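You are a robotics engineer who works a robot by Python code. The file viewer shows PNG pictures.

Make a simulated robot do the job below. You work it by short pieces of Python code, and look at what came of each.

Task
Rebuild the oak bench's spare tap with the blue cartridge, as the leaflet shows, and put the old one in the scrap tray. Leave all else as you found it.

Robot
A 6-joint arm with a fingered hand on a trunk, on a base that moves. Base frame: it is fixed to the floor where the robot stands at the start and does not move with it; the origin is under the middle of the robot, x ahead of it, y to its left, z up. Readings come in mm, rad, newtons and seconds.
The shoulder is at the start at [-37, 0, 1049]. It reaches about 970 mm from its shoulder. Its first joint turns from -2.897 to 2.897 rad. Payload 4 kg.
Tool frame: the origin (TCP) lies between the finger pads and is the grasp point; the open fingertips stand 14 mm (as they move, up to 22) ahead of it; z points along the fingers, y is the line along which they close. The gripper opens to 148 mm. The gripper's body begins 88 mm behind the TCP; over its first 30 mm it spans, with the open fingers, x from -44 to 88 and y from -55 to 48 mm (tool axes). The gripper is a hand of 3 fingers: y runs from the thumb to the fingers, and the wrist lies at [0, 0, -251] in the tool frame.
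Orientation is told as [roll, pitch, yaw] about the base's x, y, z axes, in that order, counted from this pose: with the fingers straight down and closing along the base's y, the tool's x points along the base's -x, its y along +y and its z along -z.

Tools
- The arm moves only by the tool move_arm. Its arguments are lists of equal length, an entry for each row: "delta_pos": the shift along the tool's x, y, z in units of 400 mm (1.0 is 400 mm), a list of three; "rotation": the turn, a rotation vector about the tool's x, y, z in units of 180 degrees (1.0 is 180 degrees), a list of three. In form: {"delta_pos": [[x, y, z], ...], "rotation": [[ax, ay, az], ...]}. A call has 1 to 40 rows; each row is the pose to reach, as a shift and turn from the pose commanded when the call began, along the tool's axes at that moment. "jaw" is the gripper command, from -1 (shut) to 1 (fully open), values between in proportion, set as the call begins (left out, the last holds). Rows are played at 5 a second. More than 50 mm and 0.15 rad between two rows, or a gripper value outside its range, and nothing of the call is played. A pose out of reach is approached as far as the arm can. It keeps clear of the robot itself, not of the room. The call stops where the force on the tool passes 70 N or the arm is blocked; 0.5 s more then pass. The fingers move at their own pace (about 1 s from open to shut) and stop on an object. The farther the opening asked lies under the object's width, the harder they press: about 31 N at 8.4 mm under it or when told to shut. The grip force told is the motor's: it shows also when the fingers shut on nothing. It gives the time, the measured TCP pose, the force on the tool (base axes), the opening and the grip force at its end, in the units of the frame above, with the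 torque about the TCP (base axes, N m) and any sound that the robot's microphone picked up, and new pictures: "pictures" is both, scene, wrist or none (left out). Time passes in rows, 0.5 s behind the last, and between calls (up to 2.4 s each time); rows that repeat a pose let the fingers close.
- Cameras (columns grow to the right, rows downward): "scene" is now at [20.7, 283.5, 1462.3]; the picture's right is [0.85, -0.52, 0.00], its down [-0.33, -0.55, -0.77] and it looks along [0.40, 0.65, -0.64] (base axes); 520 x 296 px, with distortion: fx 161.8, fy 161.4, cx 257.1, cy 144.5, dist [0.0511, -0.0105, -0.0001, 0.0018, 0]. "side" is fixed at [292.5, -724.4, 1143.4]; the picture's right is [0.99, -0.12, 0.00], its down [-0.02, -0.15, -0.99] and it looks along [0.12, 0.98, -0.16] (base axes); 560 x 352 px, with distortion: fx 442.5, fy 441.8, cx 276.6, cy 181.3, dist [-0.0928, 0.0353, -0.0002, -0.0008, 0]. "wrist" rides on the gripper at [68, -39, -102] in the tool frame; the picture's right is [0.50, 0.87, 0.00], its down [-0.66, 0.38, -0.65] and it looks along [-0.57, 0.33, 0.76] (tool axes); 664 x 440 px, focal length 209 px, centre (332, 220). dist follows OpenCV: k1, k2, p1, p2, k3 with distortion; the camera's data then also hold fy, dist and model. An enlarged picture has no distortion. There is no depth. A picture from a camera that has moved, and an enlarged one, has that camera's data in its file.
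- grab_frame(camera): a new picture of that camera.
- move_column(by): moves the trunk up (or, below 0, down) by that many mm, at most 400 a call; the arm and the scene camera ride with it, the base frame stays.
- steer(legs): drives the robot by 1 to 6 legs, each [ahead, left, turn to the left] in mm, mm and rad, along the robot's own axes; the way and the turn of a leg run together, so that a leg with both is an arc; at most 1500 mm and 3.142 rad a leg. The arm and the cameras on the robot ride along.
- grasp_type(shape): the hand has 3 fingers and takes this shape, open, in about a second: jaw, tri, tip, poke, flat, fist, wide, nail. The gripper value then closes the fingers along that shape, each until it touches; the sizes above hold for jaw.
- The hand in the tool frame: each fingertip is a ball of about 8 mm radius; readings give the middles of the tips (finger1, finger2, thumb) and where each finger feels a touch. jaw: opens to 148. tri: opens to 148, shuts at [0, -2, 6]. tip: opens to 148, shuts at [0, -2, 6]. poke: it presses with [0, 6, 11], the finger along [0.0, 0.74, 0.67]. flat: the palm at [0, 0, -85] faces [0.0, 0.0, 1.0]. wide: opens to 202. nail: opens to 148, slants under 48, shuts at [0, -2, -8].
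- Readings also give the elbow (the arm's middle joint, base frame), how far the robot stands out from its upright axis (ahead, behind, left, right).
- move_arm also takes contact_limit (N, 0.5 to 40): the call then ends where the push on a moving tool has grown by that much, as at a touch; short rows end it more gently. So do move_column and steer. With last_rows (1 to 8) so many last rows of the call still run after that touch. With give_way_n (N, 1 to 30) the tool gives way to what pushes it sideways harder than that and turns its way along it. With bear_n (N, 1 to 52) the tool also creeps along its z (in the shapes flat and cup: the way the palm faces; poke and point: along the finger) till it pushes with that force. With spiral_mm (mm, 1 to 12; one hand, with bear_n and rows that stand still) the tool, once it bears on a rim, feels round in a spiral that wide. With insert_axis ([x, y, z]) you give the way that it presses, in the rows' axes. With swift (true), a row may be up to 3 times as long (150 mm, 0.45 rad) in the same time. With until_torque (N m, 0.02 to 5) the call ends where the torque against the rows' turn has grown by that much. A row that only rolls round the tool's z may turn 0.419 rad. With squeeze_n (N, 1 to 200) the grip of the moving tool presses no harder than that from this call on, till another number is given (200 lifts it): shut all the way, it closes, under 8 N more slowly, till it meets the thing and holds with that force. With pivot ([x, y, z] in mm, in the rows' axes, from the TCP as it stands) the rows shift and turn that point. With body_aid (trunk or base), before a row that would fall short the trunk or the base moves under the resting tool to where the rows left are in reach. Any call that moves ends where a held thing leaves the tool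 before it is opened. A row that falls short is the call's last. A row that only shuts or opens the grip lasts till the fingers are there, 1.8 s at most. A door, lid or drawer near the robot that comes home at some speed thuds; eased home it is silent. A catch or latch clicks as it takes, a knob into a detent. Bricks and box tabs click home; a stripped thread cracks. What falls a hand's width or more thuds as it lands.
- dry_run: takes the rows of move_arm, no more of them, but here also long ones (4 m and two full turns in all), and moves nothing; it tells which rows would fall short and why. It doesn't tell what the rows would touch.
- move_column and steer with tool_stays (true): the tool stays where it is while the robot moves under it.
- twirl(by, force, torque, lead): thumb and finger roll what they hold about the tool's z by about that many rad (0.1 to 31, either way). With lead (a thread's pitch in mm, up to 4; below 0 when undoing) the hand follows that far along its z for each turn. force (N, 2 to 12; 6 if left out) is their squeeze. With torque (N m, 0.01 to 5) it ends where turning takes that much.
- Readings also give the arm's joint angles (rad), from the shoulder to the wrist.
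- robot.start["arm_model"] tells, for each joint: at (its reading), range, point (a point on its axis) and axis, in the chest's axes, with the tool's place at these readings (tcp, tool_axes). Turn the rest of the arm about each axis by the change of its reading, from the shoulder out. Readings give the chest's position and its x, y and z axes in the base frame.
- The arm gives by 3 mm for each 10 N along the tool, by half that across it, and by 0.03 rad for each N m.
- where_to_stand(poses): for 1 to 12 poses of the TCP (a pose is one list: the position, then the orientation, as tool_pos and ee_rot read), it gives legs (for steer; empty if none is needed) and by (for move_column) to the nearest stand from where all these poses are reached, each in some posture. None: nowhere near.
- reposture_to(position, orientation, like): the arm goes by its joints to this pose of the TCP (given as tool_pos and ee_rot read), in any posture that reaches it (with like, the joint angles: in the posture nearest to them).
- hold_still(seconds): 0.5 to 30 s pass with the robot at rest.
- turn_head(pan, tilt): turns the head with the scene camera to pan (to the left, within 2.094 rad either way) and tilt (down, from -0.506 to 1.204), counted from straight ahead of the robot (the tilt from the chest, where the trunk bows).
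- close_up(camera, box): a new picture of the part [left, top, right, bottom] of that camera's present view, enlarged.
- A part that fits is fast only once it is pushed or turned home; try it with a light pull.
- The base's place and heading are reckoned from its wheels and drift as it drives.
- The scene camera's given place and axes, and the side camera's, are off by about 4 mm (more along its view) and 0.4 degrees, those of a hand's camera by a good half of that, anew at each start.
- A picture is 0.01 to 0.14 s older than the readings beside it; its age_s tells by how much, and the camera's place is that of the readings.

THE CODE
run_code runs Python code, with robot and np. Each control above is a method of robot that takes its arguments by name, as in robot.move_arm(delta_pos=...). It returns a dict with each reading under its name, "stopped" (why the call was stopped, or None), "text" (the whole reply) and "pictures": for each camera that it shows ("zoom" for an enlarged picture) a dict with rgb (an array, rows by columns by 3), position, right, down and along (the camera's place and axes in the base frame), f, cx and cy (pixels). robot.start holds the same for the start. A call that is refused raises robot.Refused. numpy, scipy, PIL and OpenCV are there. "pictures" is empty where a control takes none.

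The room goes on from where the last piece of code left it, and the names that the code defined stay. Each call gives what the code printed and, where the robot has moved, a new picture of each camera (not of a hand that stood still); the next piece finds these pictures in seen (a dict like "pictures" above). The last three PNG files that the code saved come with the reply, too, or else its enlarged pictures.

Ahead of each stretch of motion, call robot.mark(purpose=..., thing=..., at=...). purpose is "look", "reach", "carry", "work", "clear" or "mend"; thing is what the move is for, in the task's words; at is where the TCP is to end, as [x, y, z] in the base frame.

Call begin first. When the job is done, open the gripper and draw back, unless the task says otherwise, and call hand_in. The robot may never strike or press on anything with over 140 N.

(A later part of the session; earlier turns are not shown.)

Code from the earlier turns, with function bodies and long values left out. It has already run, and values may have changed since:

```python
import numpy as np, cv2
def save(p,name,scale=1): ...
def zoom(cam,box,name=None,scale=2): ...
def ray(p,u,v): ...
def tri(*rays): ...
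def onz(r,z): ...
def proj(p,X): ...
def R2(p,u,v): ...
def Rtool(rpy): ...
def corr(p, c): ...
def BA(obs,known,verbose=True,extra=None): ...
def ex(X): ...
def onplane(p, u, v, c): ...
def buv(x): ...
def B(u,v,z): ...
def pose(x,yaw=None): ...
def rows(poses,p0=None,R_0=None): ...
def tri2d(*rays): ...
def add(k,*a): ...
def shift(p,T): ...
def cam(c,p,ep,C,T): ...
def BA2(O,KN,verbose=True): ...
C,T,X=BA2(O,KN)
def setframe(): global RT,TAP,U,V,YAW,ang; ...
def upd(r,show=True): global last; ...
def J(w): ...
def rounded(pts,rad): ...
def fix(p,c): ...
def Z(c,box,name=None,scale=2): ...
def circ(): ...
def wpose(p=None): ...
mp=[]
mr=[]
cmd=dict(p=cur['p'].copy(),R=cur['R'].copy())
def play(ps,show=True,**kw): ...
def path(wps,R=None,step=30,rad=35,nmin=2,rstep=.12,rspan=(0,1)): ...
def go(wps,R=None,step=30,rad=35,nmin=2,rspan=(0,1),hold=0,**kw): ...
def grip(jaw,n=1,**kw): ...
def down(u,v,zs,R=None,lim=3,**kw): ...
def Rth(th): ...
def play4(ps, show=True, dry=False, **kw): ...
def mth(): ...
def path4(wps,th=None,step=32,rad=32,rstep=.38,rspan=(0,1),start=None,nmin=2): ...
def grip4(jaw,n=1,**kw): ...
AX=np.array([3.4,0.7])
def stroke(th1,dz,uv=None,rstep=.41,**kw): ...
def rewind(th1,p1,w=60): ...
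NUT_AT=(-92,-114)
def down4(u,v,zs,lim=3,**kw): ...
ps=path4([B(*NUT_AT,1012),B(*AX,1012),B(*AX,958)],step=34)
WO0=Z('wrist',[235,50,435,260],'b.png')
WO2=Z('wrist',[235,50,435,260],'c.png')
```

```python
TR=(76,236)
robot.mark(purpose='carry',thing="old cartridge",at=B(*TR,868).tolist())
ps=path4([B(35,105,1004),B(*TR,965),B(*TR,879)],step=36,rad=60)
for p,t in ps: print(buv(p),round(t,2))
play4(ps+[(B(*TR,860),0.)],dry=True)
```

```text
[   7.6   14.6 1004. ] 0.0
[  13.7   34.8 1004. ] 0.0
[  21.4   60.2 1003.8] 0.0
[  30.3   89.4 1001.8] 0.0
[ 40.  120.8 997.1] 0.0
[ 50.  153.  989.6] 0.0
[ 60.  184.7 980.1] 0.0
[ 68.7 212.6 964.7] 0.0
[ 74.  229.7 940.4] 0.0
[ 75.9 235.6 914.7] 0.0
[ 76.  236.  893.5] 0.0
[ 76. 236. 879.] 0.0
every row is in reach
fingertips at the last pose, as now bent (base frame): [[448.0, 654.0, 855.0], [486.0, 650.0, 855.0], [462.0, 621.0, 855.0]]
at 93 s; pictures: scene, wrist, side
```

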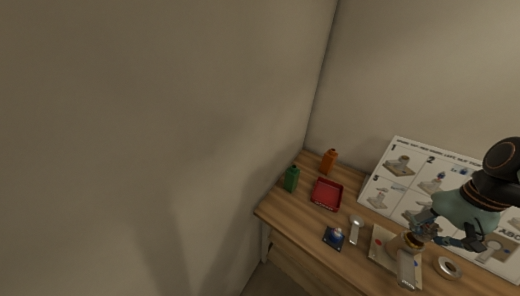

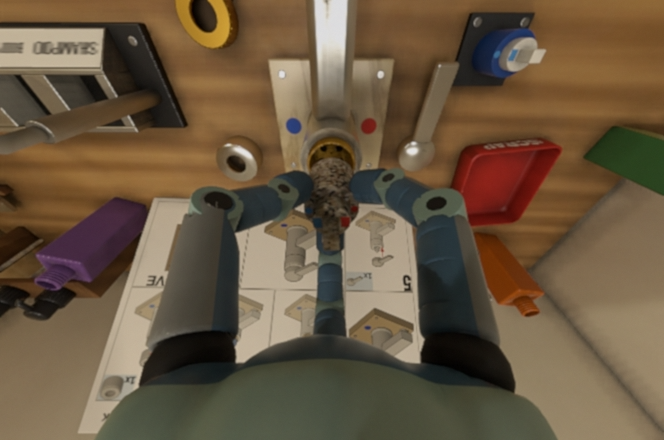

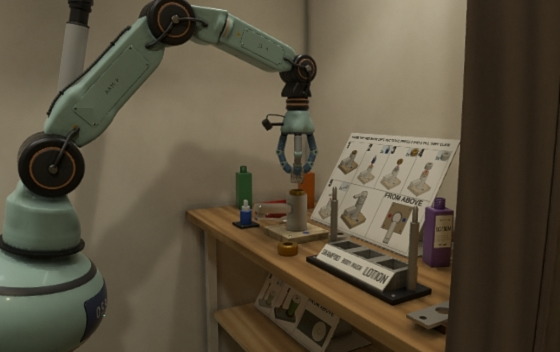

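```python
r=play4(ps)
if not r['stopped']:
    r=down4(*TR,(876,873,870,868,866,864,862,860),lim=2.5);circ()
    C9=Z('scene',[295,160,365,225],'a.png');S6=Z('side',[278,170,318,205],'b.png')
```

```text
clock: 95.7
tool_pos: [465.3, 640.2, 876.9]
ee_rot: [0.003, 0.002, -0.132]
force: [-1.0, 0.6, -1.0]
moment: [0.01, 0.0, -0.02]
grip_width: 30.2
grasp_force: 30.6
fingertips: [[18.9, 10.6, 3.9], [-20.3, 11.9, 5.3], [0.3, -20.4, 5.1]]
touch: [[13.8, 8.8, 5.3], [-15.8, 10.4, 4.9], [0.3, -16.2, 4.7]]
joint angles: [-0.761, 0.967, 0.0, 0.747, -0.127, 1.299, -0.649]
joints allow a turn about the tool's z of: [3.665, -2.269]
  bench uvz [ 76.9 234.2 876.9] dyaw deg -0.0
  cmd uvz [ 76. 236. 879.] th 0.000 measured th 0.000
clock: 97.7
tool_pos: [464.3, 641.3, 866.0]
ee_rot: [0.003, 0.001, -0.132]
force: [0.5, 0.0, 1.2]
moment: [-0.01, 0.04, 0.04]
grip_width: 30.3
grasp_force: 31.1
fingertips: [[18.9, 10.6, 3.9], [-20.3, 11.9, 5.3], [0.3, -20.4, 5.1]]
touch: [[14.9, 9.1, 4.7], [-16.1, 9.7, 5.2], [0.5, -15.9, 5.2]]
joint angles: [-0.759, 0.977, 0.0, 0.759, -0.127, 1.274, -0.649]
joints allow a turn about the tool's z of: [3.665, -2.269]
stopped in row 7: the force on the tool changed by as much as was asked; the commanded pose now lies on the row's line, as far along as the tool got
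  bench uvz [ 76.4 235.6 866. ] dyaw deg -0.0
  !! commanded pose to be re-based
  cmd uvz [ 76. 236. 860.] th 0.000 measured th 0.000
  cmd now [ 76. 236. 866.]
tips circle: tool [-1.   1.5  4.8] dia 27.8 bench [ 78.1 236.4 861.2]
at 98 s; pictures: scene, wrist, side, a.png, b.png
```

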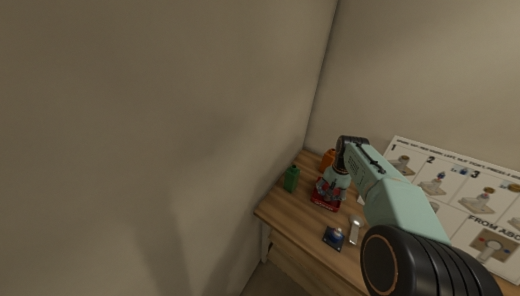

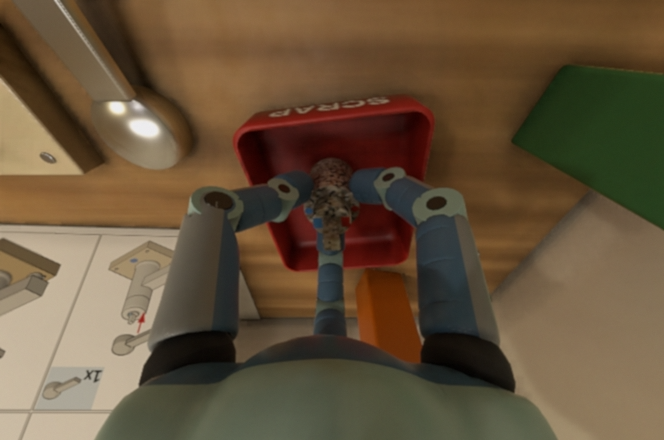

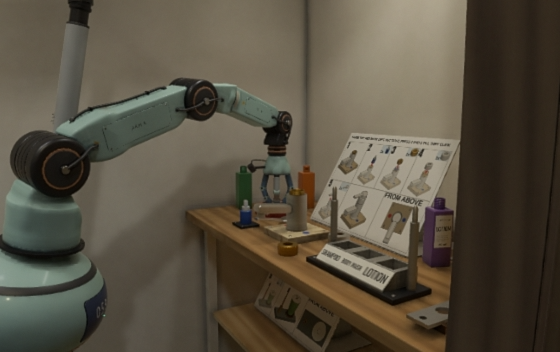

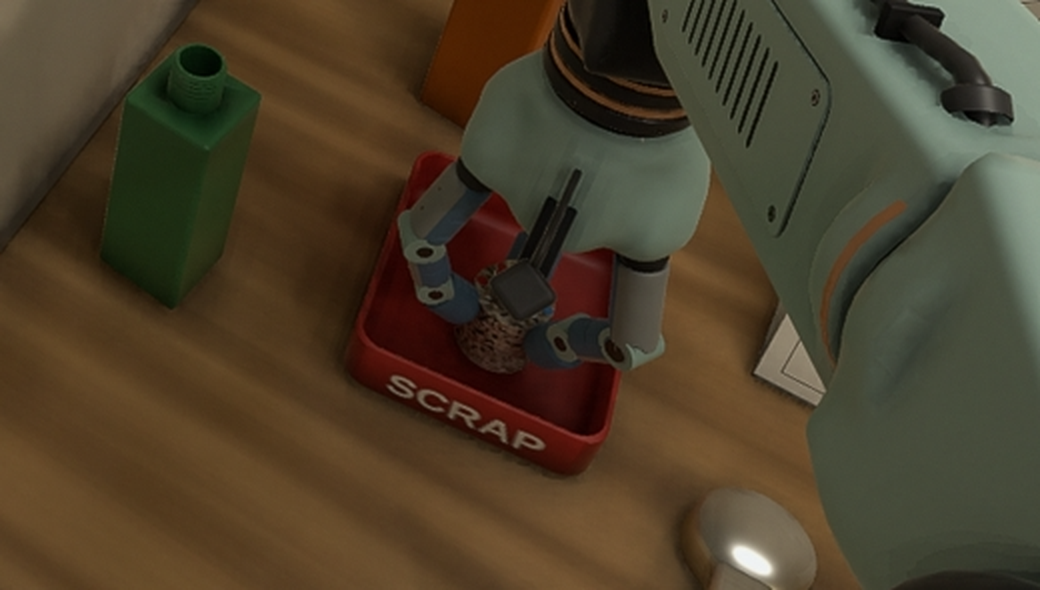

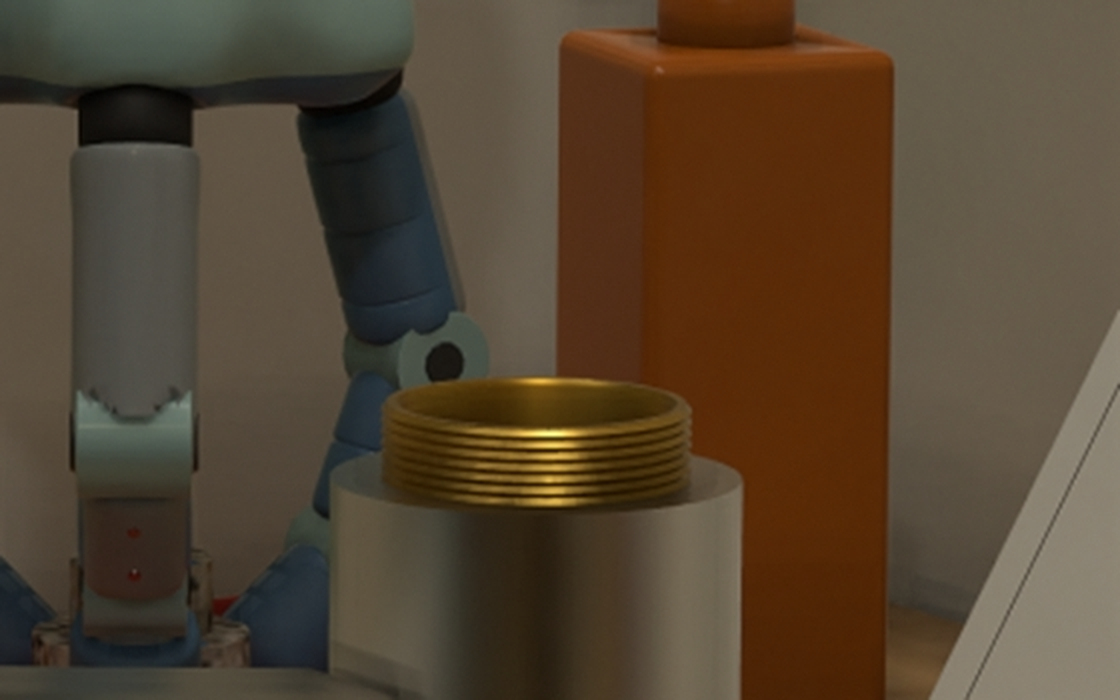

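```python
robot.mark(purpose='clear',thing="old cartridge",at=B(*TR,867).tolist())
r=play4([(B(*TR,866.5),0.)],jaw=J(54),show=False)
NW=np.array([-65.2,164.4])
robot.mark(purpose='reach',thing="blue cartridge",at=B(*NW,870).tolist())
ps=path4([B(*TR,935),B(*NW,935),B(*NW,886)],step=30,rad=28)
r=play4(ps)
WB0=Z('wrist',[235,50,435,260],'a.png');SB0=Z('side',[215,185,275,230],'b.png');C10=Z('scene',[295,160,365,225],'c.png')
```

```text
clock: 101.6
tool_pos: [361.0, 520.2, 885.0]
ee_rot: [0.003, 0.001, -0.132]
force: [-0.5, -0.1, 0.8]
moment: [-0.01, 0.03, -0.03]
grip_width: 56.7
grasp_force: 0.1
fingertips: [[30.5, 17.4, 5.4], [-31.3, 18.7, 4.8], [0.0, -34.9, 4.7]]
joint angles: [-0.731, 0.485, 0.0, 1.656, -0.155, 0.871, -0.613]
joints allow a turn about the tool's z of: [3.491, -2.269]
  bench uvz [-65.3 163.1 885. ] dyaw deg -0.0
  cmd uvz [-65.2 164.4 886. ] th 0.000 measured th 0.000
at 102 s; pictures: scene, wrist, side, a.png, b.png, c.png
```

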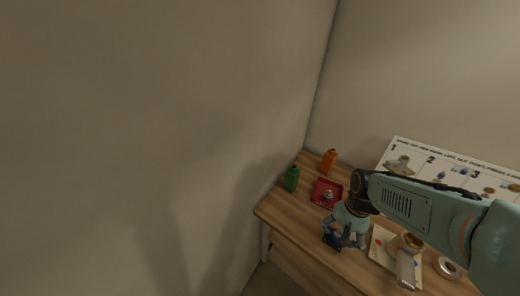

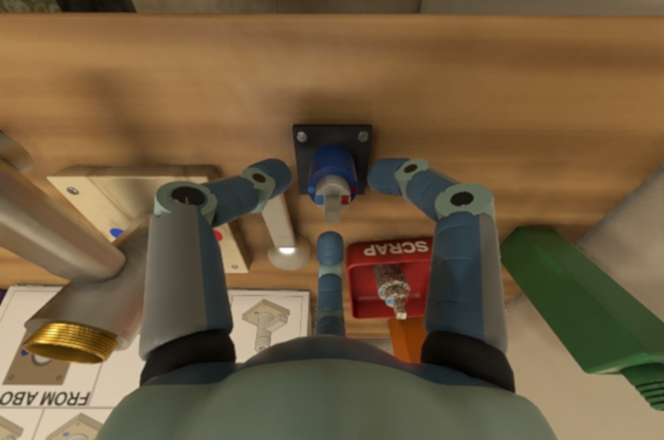

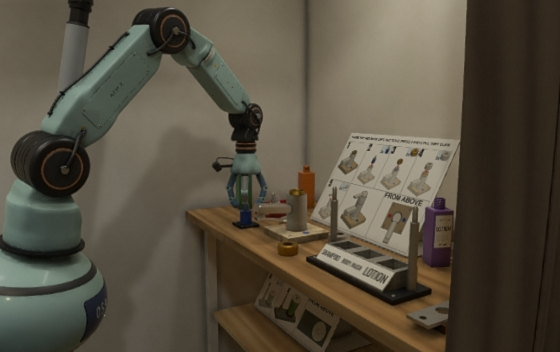

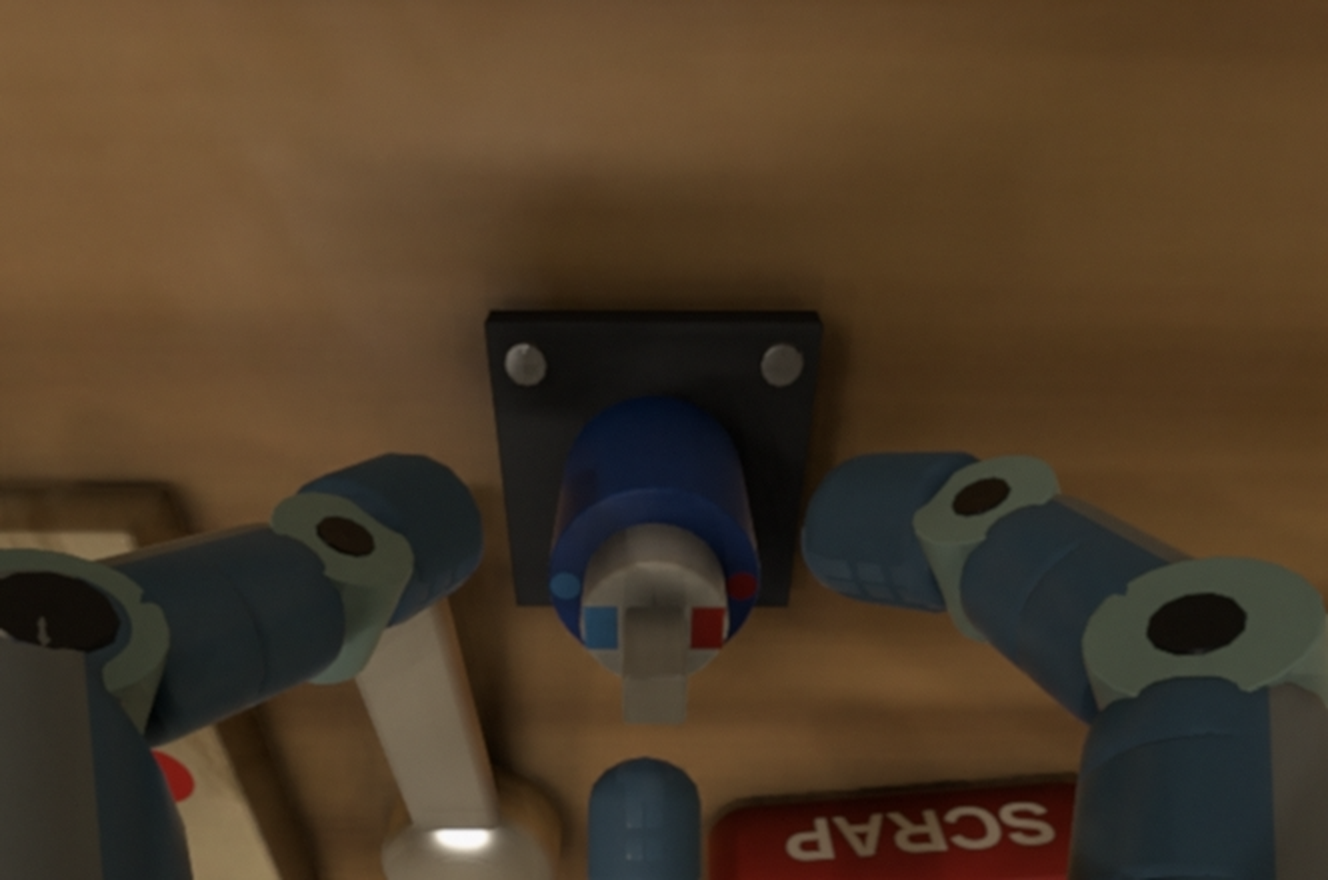

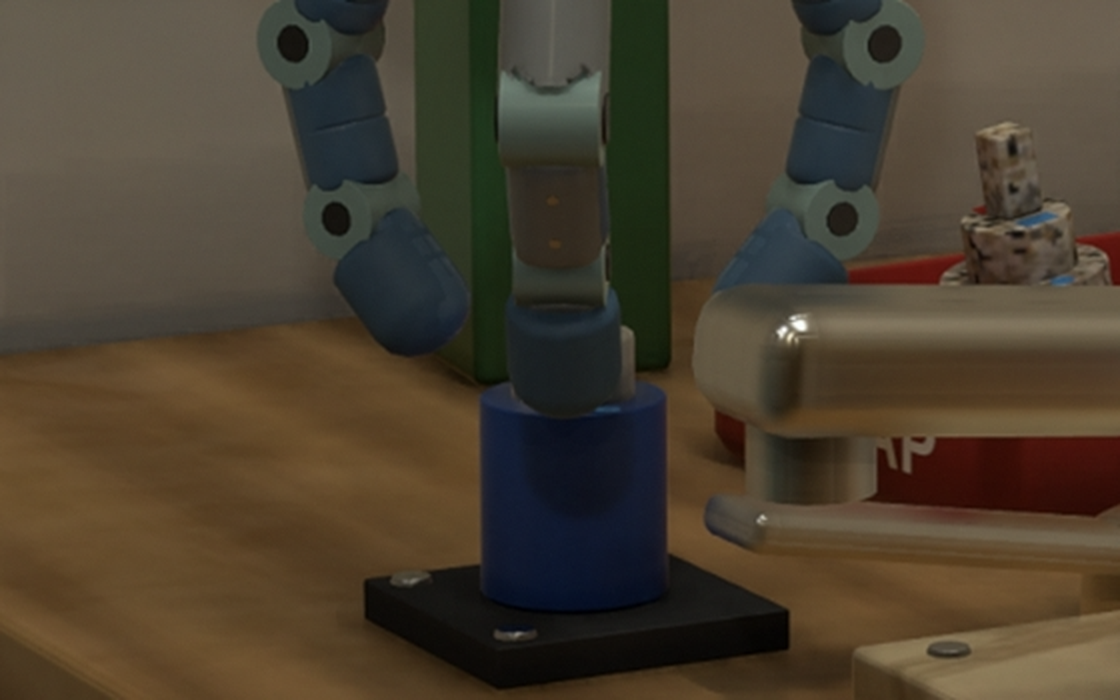

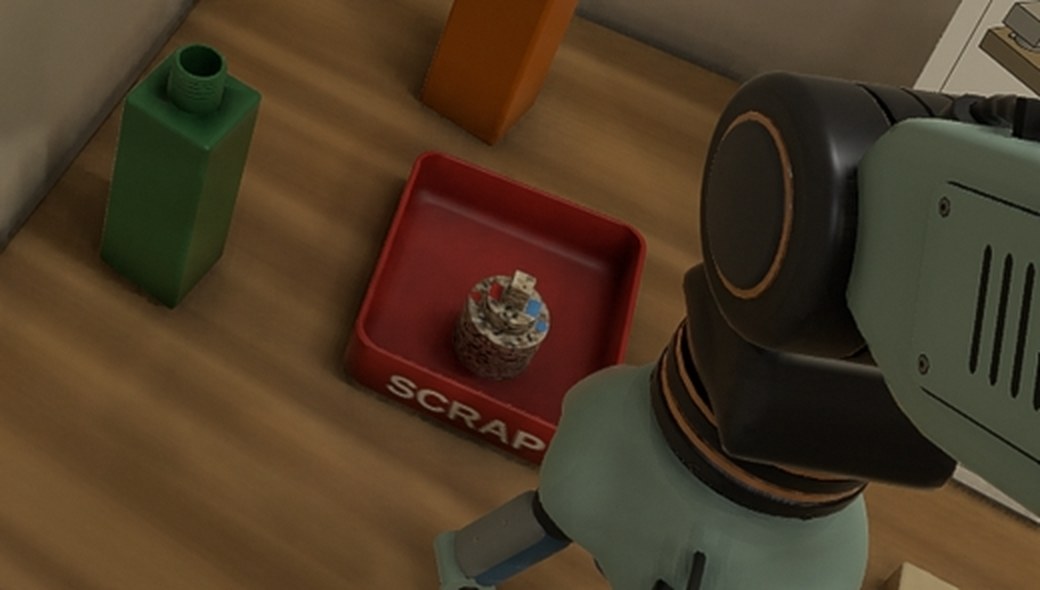

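```python
MNT_P=np.mean(mp,0);uu,_,vv=np.linalg.svd(np.mean(mr,0));MNT_R=uu@vv
TB=np.array([[-np.cos(np.radians(30)),np.sin(np.radians(30)),0],[np.sin(np.radians(30)),np.cos(np.radians(30)),0],[0,0,-1]])  # tool -> bench-like hand axes (u,v,up)
def hray(p,u,v):
    q=dict(p);q['position']=MNT_P;q['right'],q['down'],q['along']=MNT_R.T
    o,d=R2(corr(q,C['wrist']),u,v);return TB@o,TB@d
def marks(p,b,r_,z=None):
    a,c=hray(p,*b),hray(p,*r_)
    if z is None:
        zs=np.linspace(-60,30,901);z=zs[np.argmin([abs(np.linalg.norm(onz(a,q)-onz(c,q))-29.0) for q in zs])]
    A,Bb=onz(a,z),onz(c,z);return (A+Bb)/2,np.degrees(np.arctan2(-(Bb-A)[0],(Bb-A)[1]))
print('old held',marks(WO2,(553,671),(745,665)),marks(WO2,(553,671),(745,665),-1.5))
print('old seated',marks(WO0,(551,667),(745,656)),marks(WO0,(551,667),(745,656),-1.5))
print('new',marks(WB0,(565,585),(742,586)),marks(WB0,(565,585),(742,586),-1.5-18.6))
print(TB@np.array([-1.3,1.3,0]))
```

```text
old held (array([ 1.3,  0.5, -0.8]), np.float64(2.4895635868458985)) (array([ 1.8,  0.5, -1.5]), np.float64(2.489563586845886))
old seated (array([-0.4,  0.3, -0.1]), np.float64(4.296234443049936)) (array([ 0.6,  0.3, -1.5]), np.float64(4.296234443049966))
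new (array([ -2. ,   1.2, -18.6]), np.float64(-0.1594390434038221)) (array([ -1.1,   1.2, -20.1]), np.float64(-0.15943904340380957))
[1.8 0.5 0. ]
at 102 s; pictures: none, as the robot has not moved
```

```python
NW=np.array([-66.3,165.6])
r=play4([(B(-66,165.3,880),0.),(B(*NW,873),0.),(B(*NW,868),0.)],jaw=J(48),show=False)
r=grip4(-1);circ()
WB1=Z('wrist',[235,50,435,260],'a.png')
robot.mark(purpose='carry',thing="blue cartridge",at=B(*AX,1000).tolist())
r=play4([(B(*NW,z),0.) for z in (869.5,872,875,879)],contact_limit=18);circ()
SB1=Z('side',[215,185,275,230],'b.png');WB2=Z('wrist',[235,50,435,260],'c.png')
```

```text
clock: 103.8
tool_pos: [359.6, 522.2, 866.8]
ee_rot: [0.003, 0.001, -0.132]
force: [-0.4, -0.7, -0.3]
mean force: [0.03, -0.08, 0.23]
moment: [0.02, 0.02, 0.02]
grip_width: 27.6
grasp_force: 21.9
fingertips: [[18.6, 11.2, 5.4], [-19.7, 12.1, 6.0], [0.0, -21.4, 5.6]]
touch: [[14.7, 9.6, 5.5], [-15.5, 9.9, 6.4], [0.6, -16.0, 6.4]]
joint angles: [-0.731, 0.513, 0.0, 1.667, -0.161, 0.833, -0.607]
joints allow a turn about the tool's z of: [3.491, -2.269]
  bench uvz [-65.8 165.5 866.8] dyaw deg -0.0
  cmd uvz [-66.3 165.6 868. ] th 0.000 measured th 0.000
tips circle: tool [-0.8  0.7  5.7] dia 28.2 bench [-64.8 165.7 861.1]
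clock: 105.0
tool_pos: [360.9, 522.2, 879.3]
ee_rot: [0.003, 0.001, -0.132]
force: [0.1, 0.3, -0.5]
moment: [0.0, -0.01, -0.01]
grip_width: 27.9
grasp_force: 22.1
fingertips: [[18.6, 11.2, 5.4], [-19.7, 12.1, 6.0], [0.0, -21.4, 5.6]]
touch: [[15.3, 8.6, 5.7], [-15.9, 8.6, 5.5], [-0.3, -15.8, 5.9]]
joint angles: [-0.733, 0.494, 0.0, 1.662, -0.157, 0.857, -0.609]
joints allow a turn about the tool's z of: [3.491, -2.269]
  bench uvz [-64.6 165.  879.3] dyaw deg -0.0
  cmd uvz [-66.3 165.6 879. ] th 0.000 measured th 0.000
tips circle: tool [-0.8  0.7  5.7] dia 28.2 bench [-63.6 165.2 873.6]
at 105 s; pictures: scene, wrist, side, a.png, b.png, c.png
```

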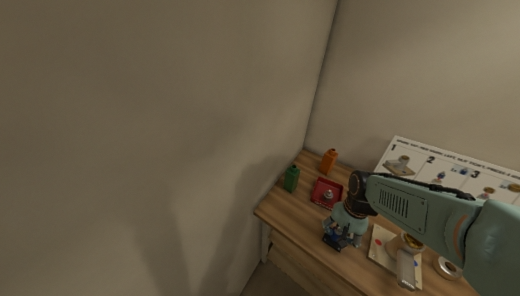

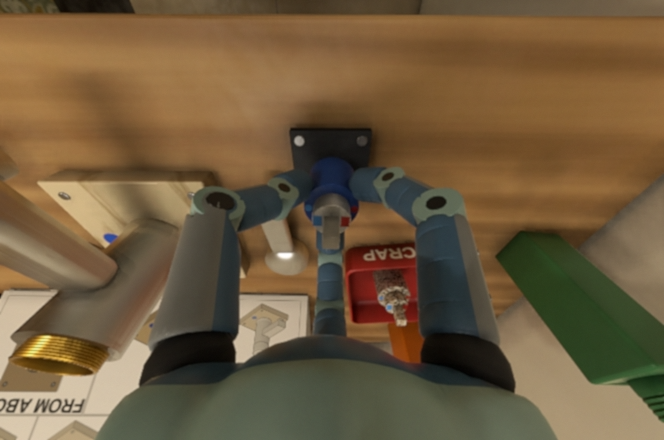

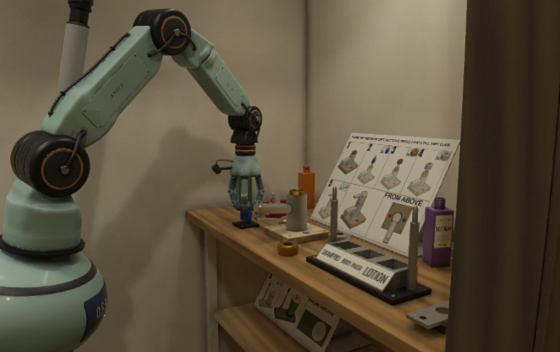

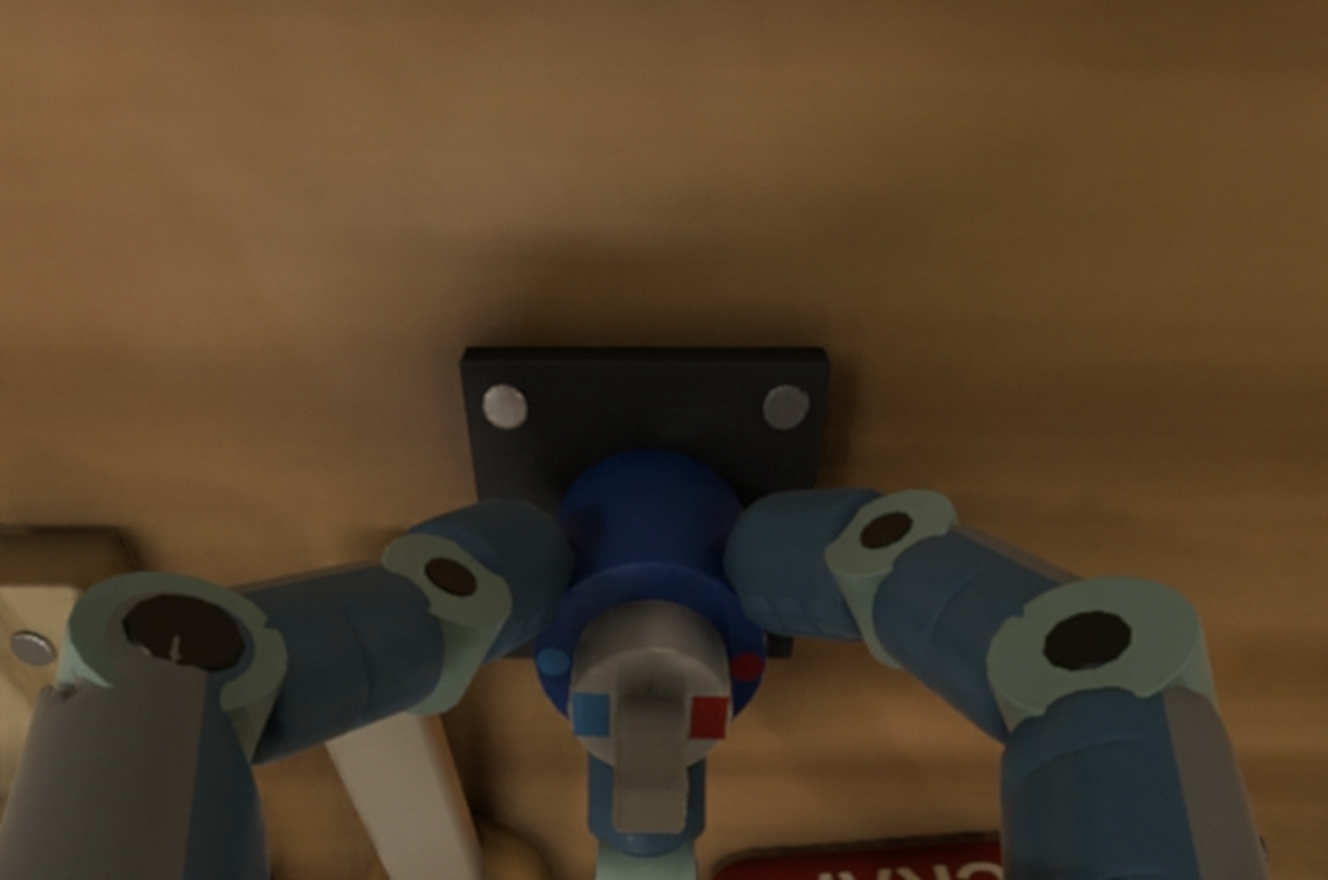

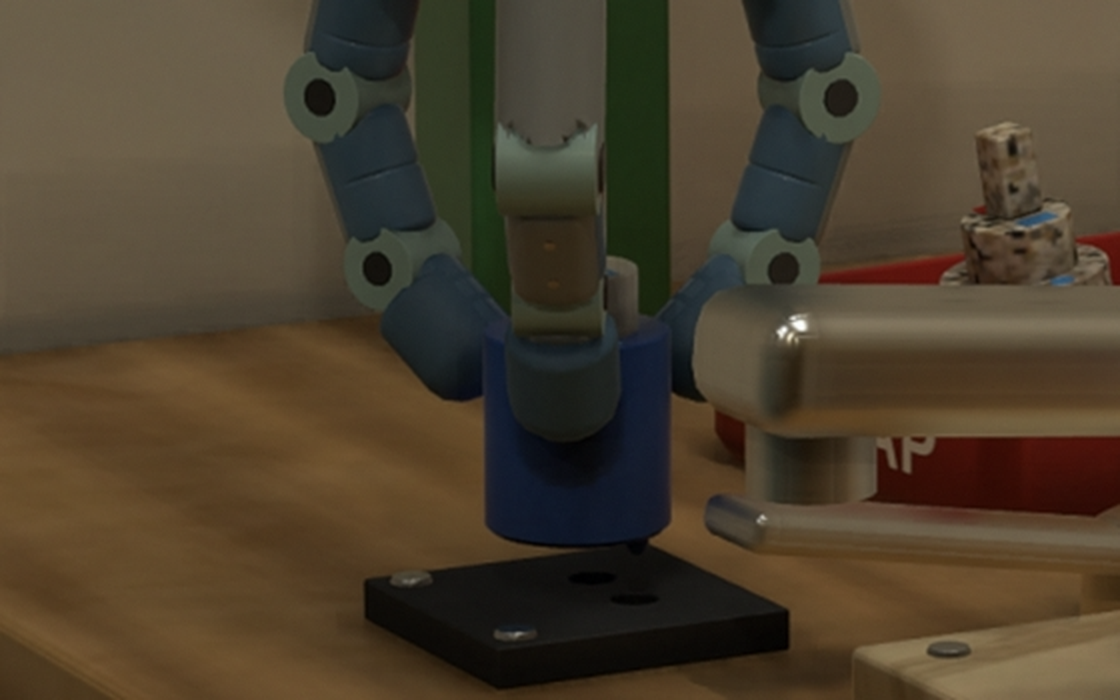

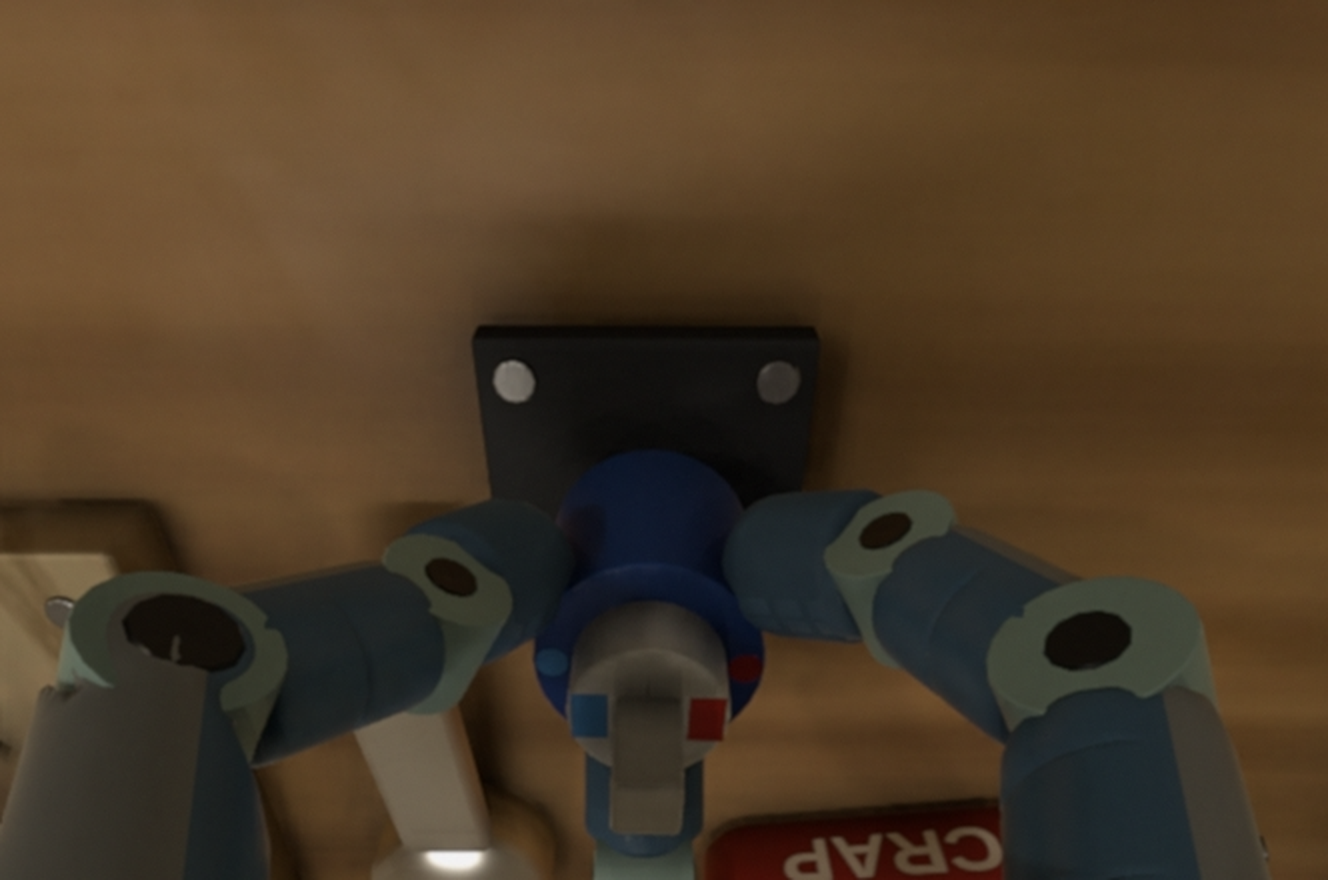

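```python
m,a=marks(WB2,(552,662),(745,669),-1.3);print(m,a)
TH=float(np.radians(a))
CA=np.array([3.7,0.7])
ps=path4([B(-62,155,1008),B(*CA,1008),B(*CA,995)],th=TH,step=32,rad=55)
for p,t in ps: print(buv(p),round(t,2))
r=play4(ps);circ()
SB3=Z('side',[268,160,328,200],'a.png');C11=Z('scene',[390,215,440,260],'b.png');WB3=Z('wrist',[270,100,400,260],'c.png')
```

```text
[ 1.2  0.5 -1.3] -2.381108652473538
[-65.9 164.6 891.7] -0.0
[-65.3 163.  910.3] -0.0
[-64.5 161.1 933.6] -0.01
[-63.5 158.6 960.4] -0.01
[-59.4 149.  987.5] -0.02
[ -49.8  126.5 1004.7] -0.02
[ -38.    98.7 1008. ] -0.03
[ -26.6   71.8 1008. ] -0.03
[ -16.   47. 1008.] -0.03
[  -6.9   25.5 1006.8] -0.04
[   0.3    8.7 1003.3] -0.04
[  3.7   0.7 995. ] -0.04
clock: 107.9
tool_pos: [486.7, 396.6, 995.1]
ee_rot: [0.001, 0.003, -0.096]
force: [-0.3, 0.4, -1.4]
moment: [-0.03, 0.03, 0.0]
grip_width: 28.0
grasp_force: 21.5
fingertips: [[19.2, 11.2, 4.4], [-20.6, 11.6, 6.1], [0.0, -21.4, 5.6]]
touch: [[15.1, 8.6, 6.3], [-16.6, 8.9, 6.1], [0.2, -15.9, 5.7]]
joint angles: [-0.426, 0.442, 0.0, 1.335, -0.079, 1.204, -1.026]
joints allow a turn about the tool's z of: [4.014, -1.92]
  bench uvz [  3.7   0.9 995.1] dyaw deg 2.1
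  cmd uvz [  3.7   0.7 995. ] th -0.042 measured th -0.036
tips circle: tool [-0.8  1.   5.4] dia 28.9 bench [  4.9   1.4 989.7]
at 108 s; pictures: scene, wrist, side, a.png, b.png, c.png
```

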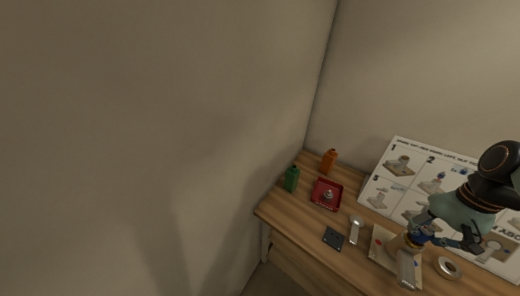

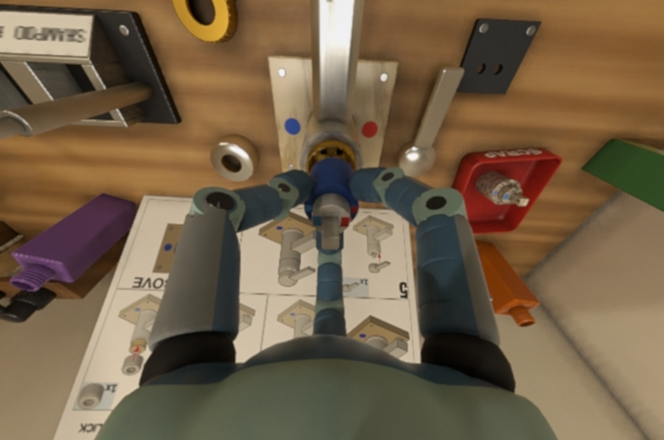

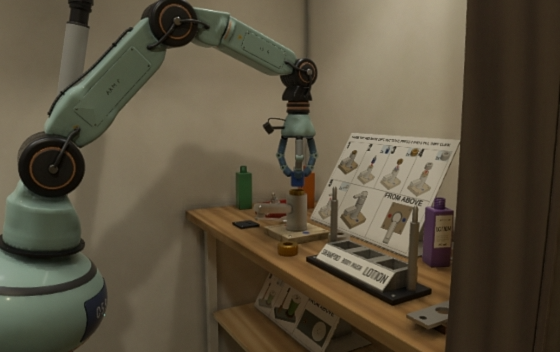

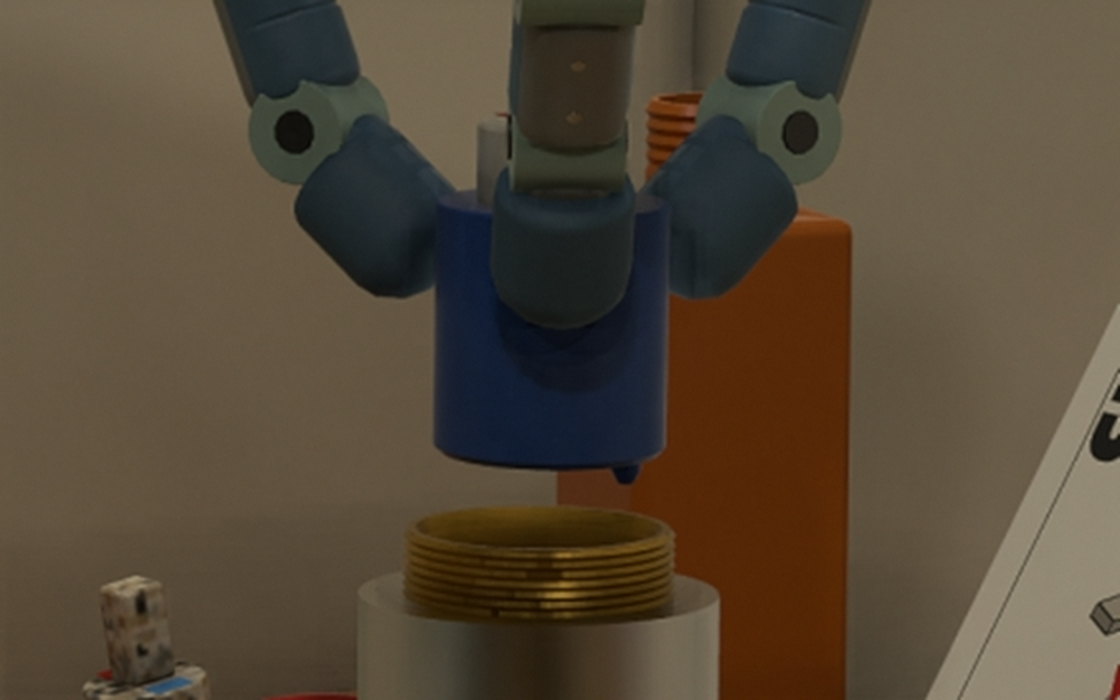

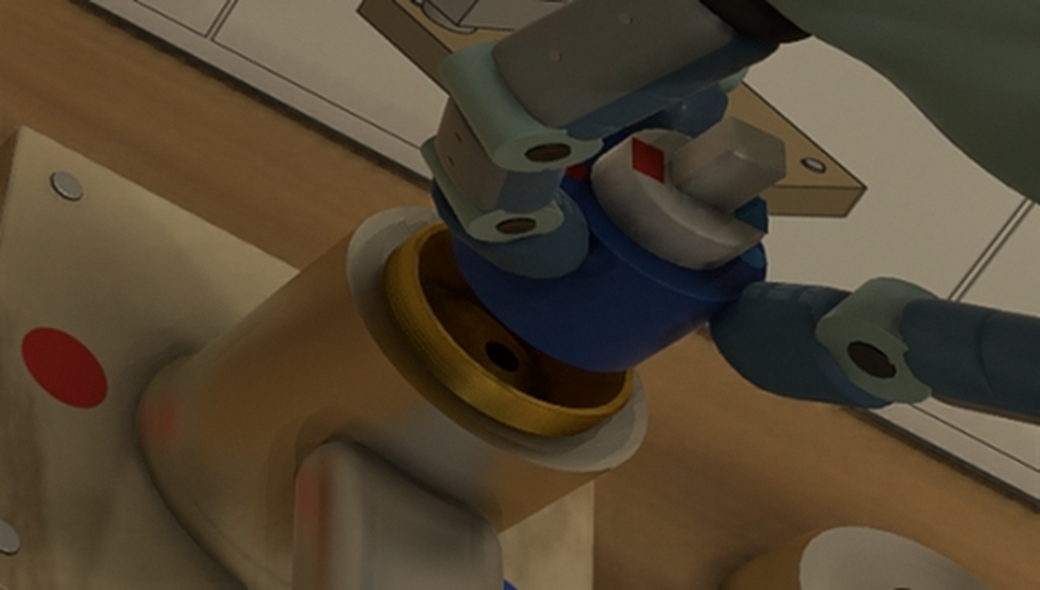

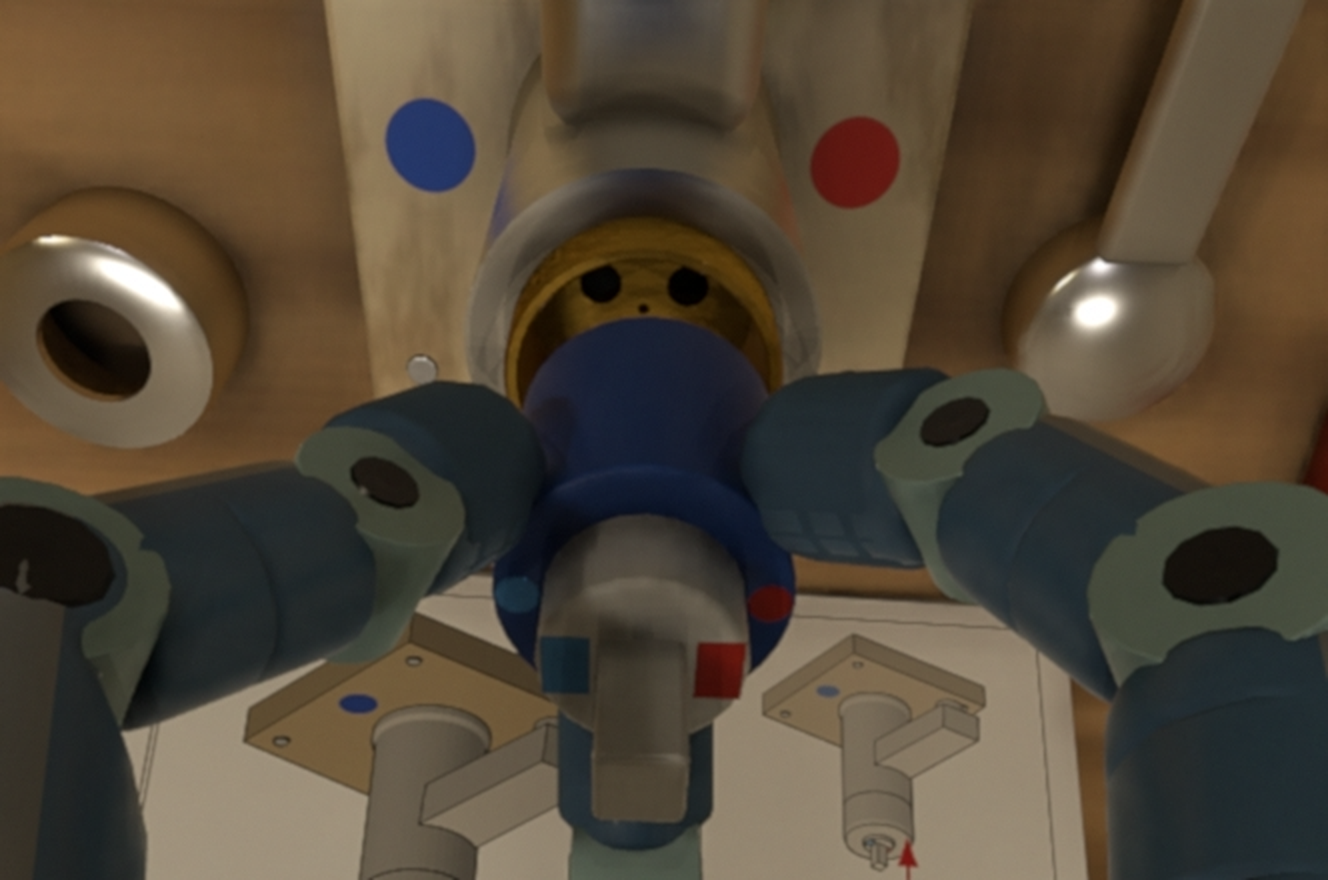

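```python
CA=np.array([2.1,0.7])
robot.mark(purpose='carry',thing="blue cartridge",at=B(*CA,958).tolist())
r=down4(*CA,(993,990,987,984,981,977,973,969,965,962,960,958.5,957,955.5),lim=5);circ()
SB4=Z('side',[268,165,328,205],'a.png');WB4=Z('wrist',[235,50,435,260],'b.png')
```

```text
clock: 111.1
tool_pos: [487.1, 393.3, 960.3]
ee_rot: [0.001, 0.0, -0.089]
force: [0.3, 0.0, 0.0]
moment: [-0.01, -0.02, 0.0]
grip_width: 29.3
grasp_force: 31.1
fingertips: [[19.2, 11.2, 4.4], [-20.2, 12.4, 5.3], [-0.4, -19.5, 5.2]]
touch: [[14.1, 9.2, 4.4], [-16.2, 10.1, 5.8], [0.1, -14.9, 5.1]]
joint angles: [-0.421, 0.463, 0.0, 1.4, -0.082, 1.114, -1.031]
joints allow a turn about the tool's z of: [4.014, -1.92]
stopped in row 14: the force on the tool changed by as much as was asked; the commanded pose now lies on the row's line, as far along as the tool got
  bench uvz [  2.8  -2.3 960.3] dyaw deg 2.5
  !! commanded pose to be re-based
  cmd uvz [  2.1   0.7 955.5] th -0.042 measured th -0.043
  cmd now [  2.1   0.7 960.3]
tips circle: tool [-0.8  2.4  5. ] dia 27.7 bench [  4.6  -0.6 955.3]
at 111 s; pictures: scene, wrist, side, a.png, b.png
```

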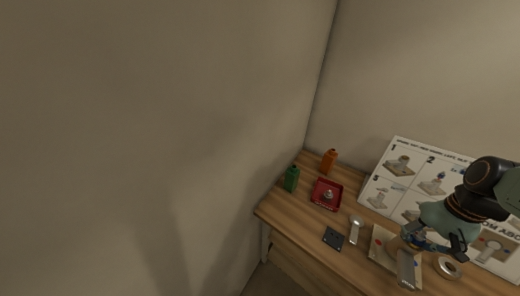

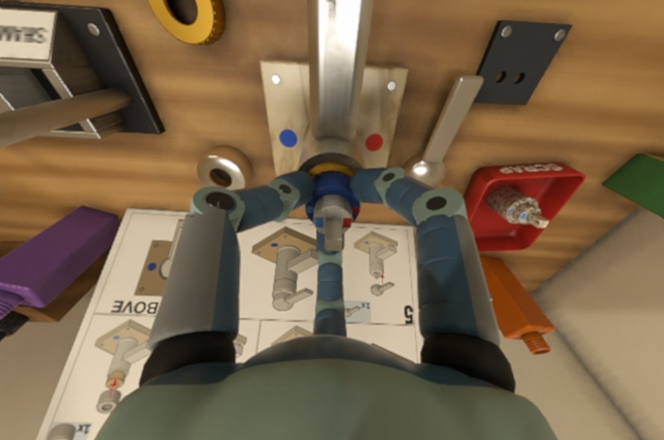

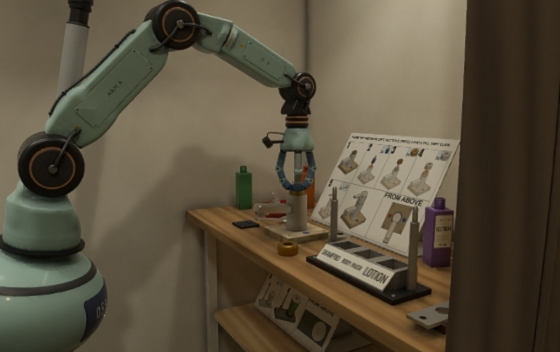

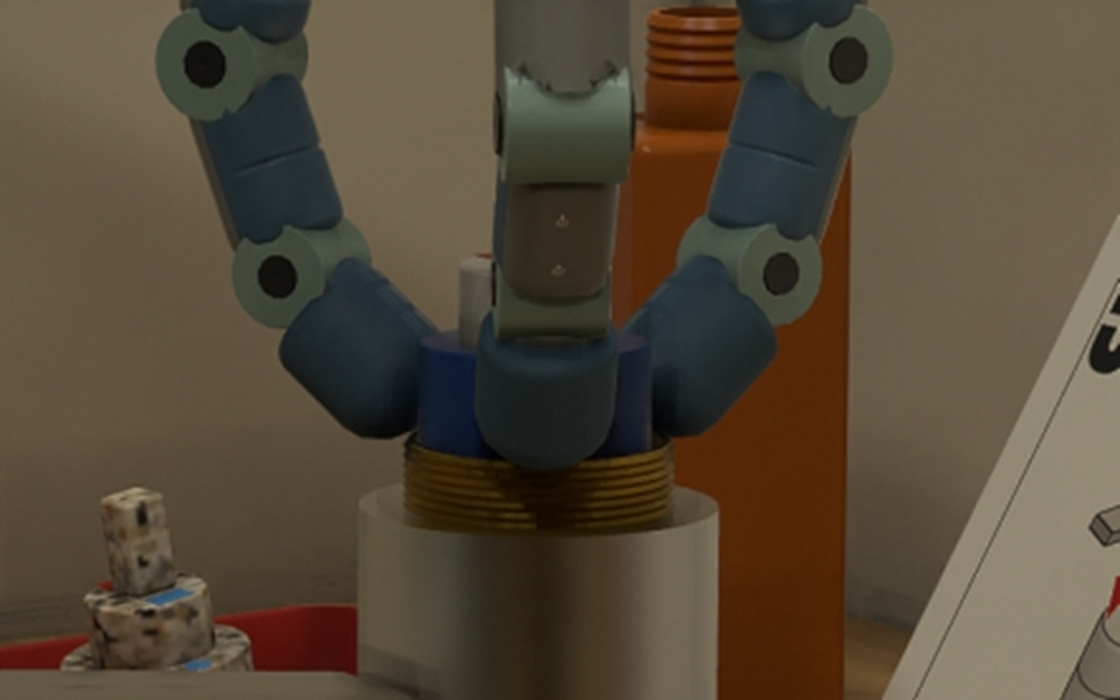

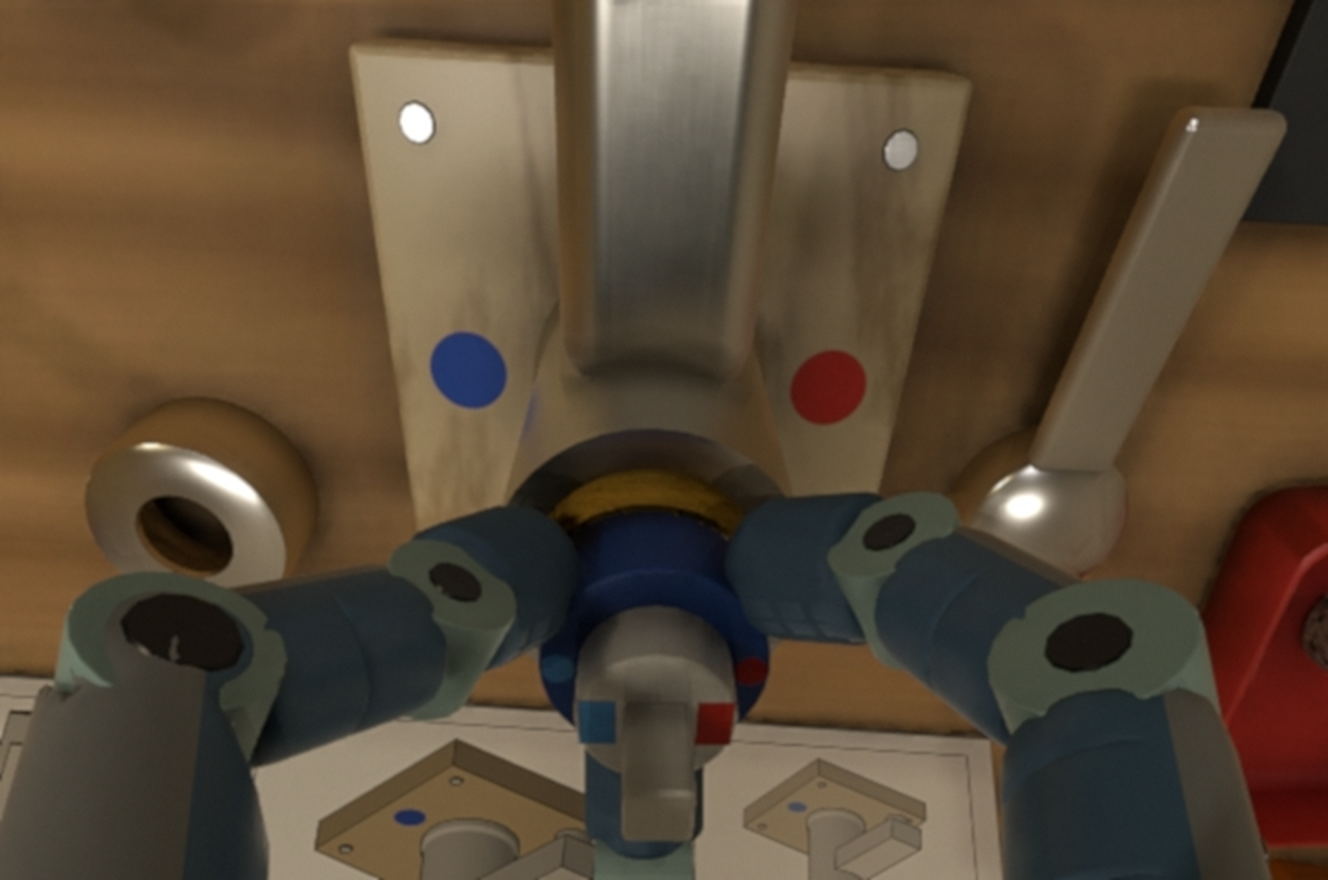

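```python
robot.mark(purpose='clear',thing="blue cartridge",at=B(*CA,959).tolist())
r=play4([(B(2.6,1.0,959.3),TH),(B(2.6,1.0,959.3),TH)],jaw=J(58))
SB5=Z('side',[268,165,328,205],'a.png');WB5=Z('wrist',[235,50,435,260],'b.png')
```

```text
clock: 112.0
tool_pos: [485.3, 396.3, 957.3]
ee_rot: [0.001, 0.0, -0.089]
force: [0.2, 0.0, 0.4]
moment: [-0.02, 0.0, -0.01]
grip_width: 50.8
grasp_force: 0.0
fingertips: [[28.8, 17.2, 6.0], [-29.8, 16.7, 6.5], [-0.7, -33.0, 6.0]]
joint angles: [-0.422, 0.466, 0.0, 1.4, -0.082, 1.114, -1.028]
joints allow a turn about the tool's z of: [4.014, -1.92]
  bench uvz [  2.3   1.1 957.3] dyaw deg 2.5
  cmd uvz [  2.6   1.  959.3] th -0.042 measured th -0.043
at 112 s; pictures: scene, wrist, side, a.png, b.png
```

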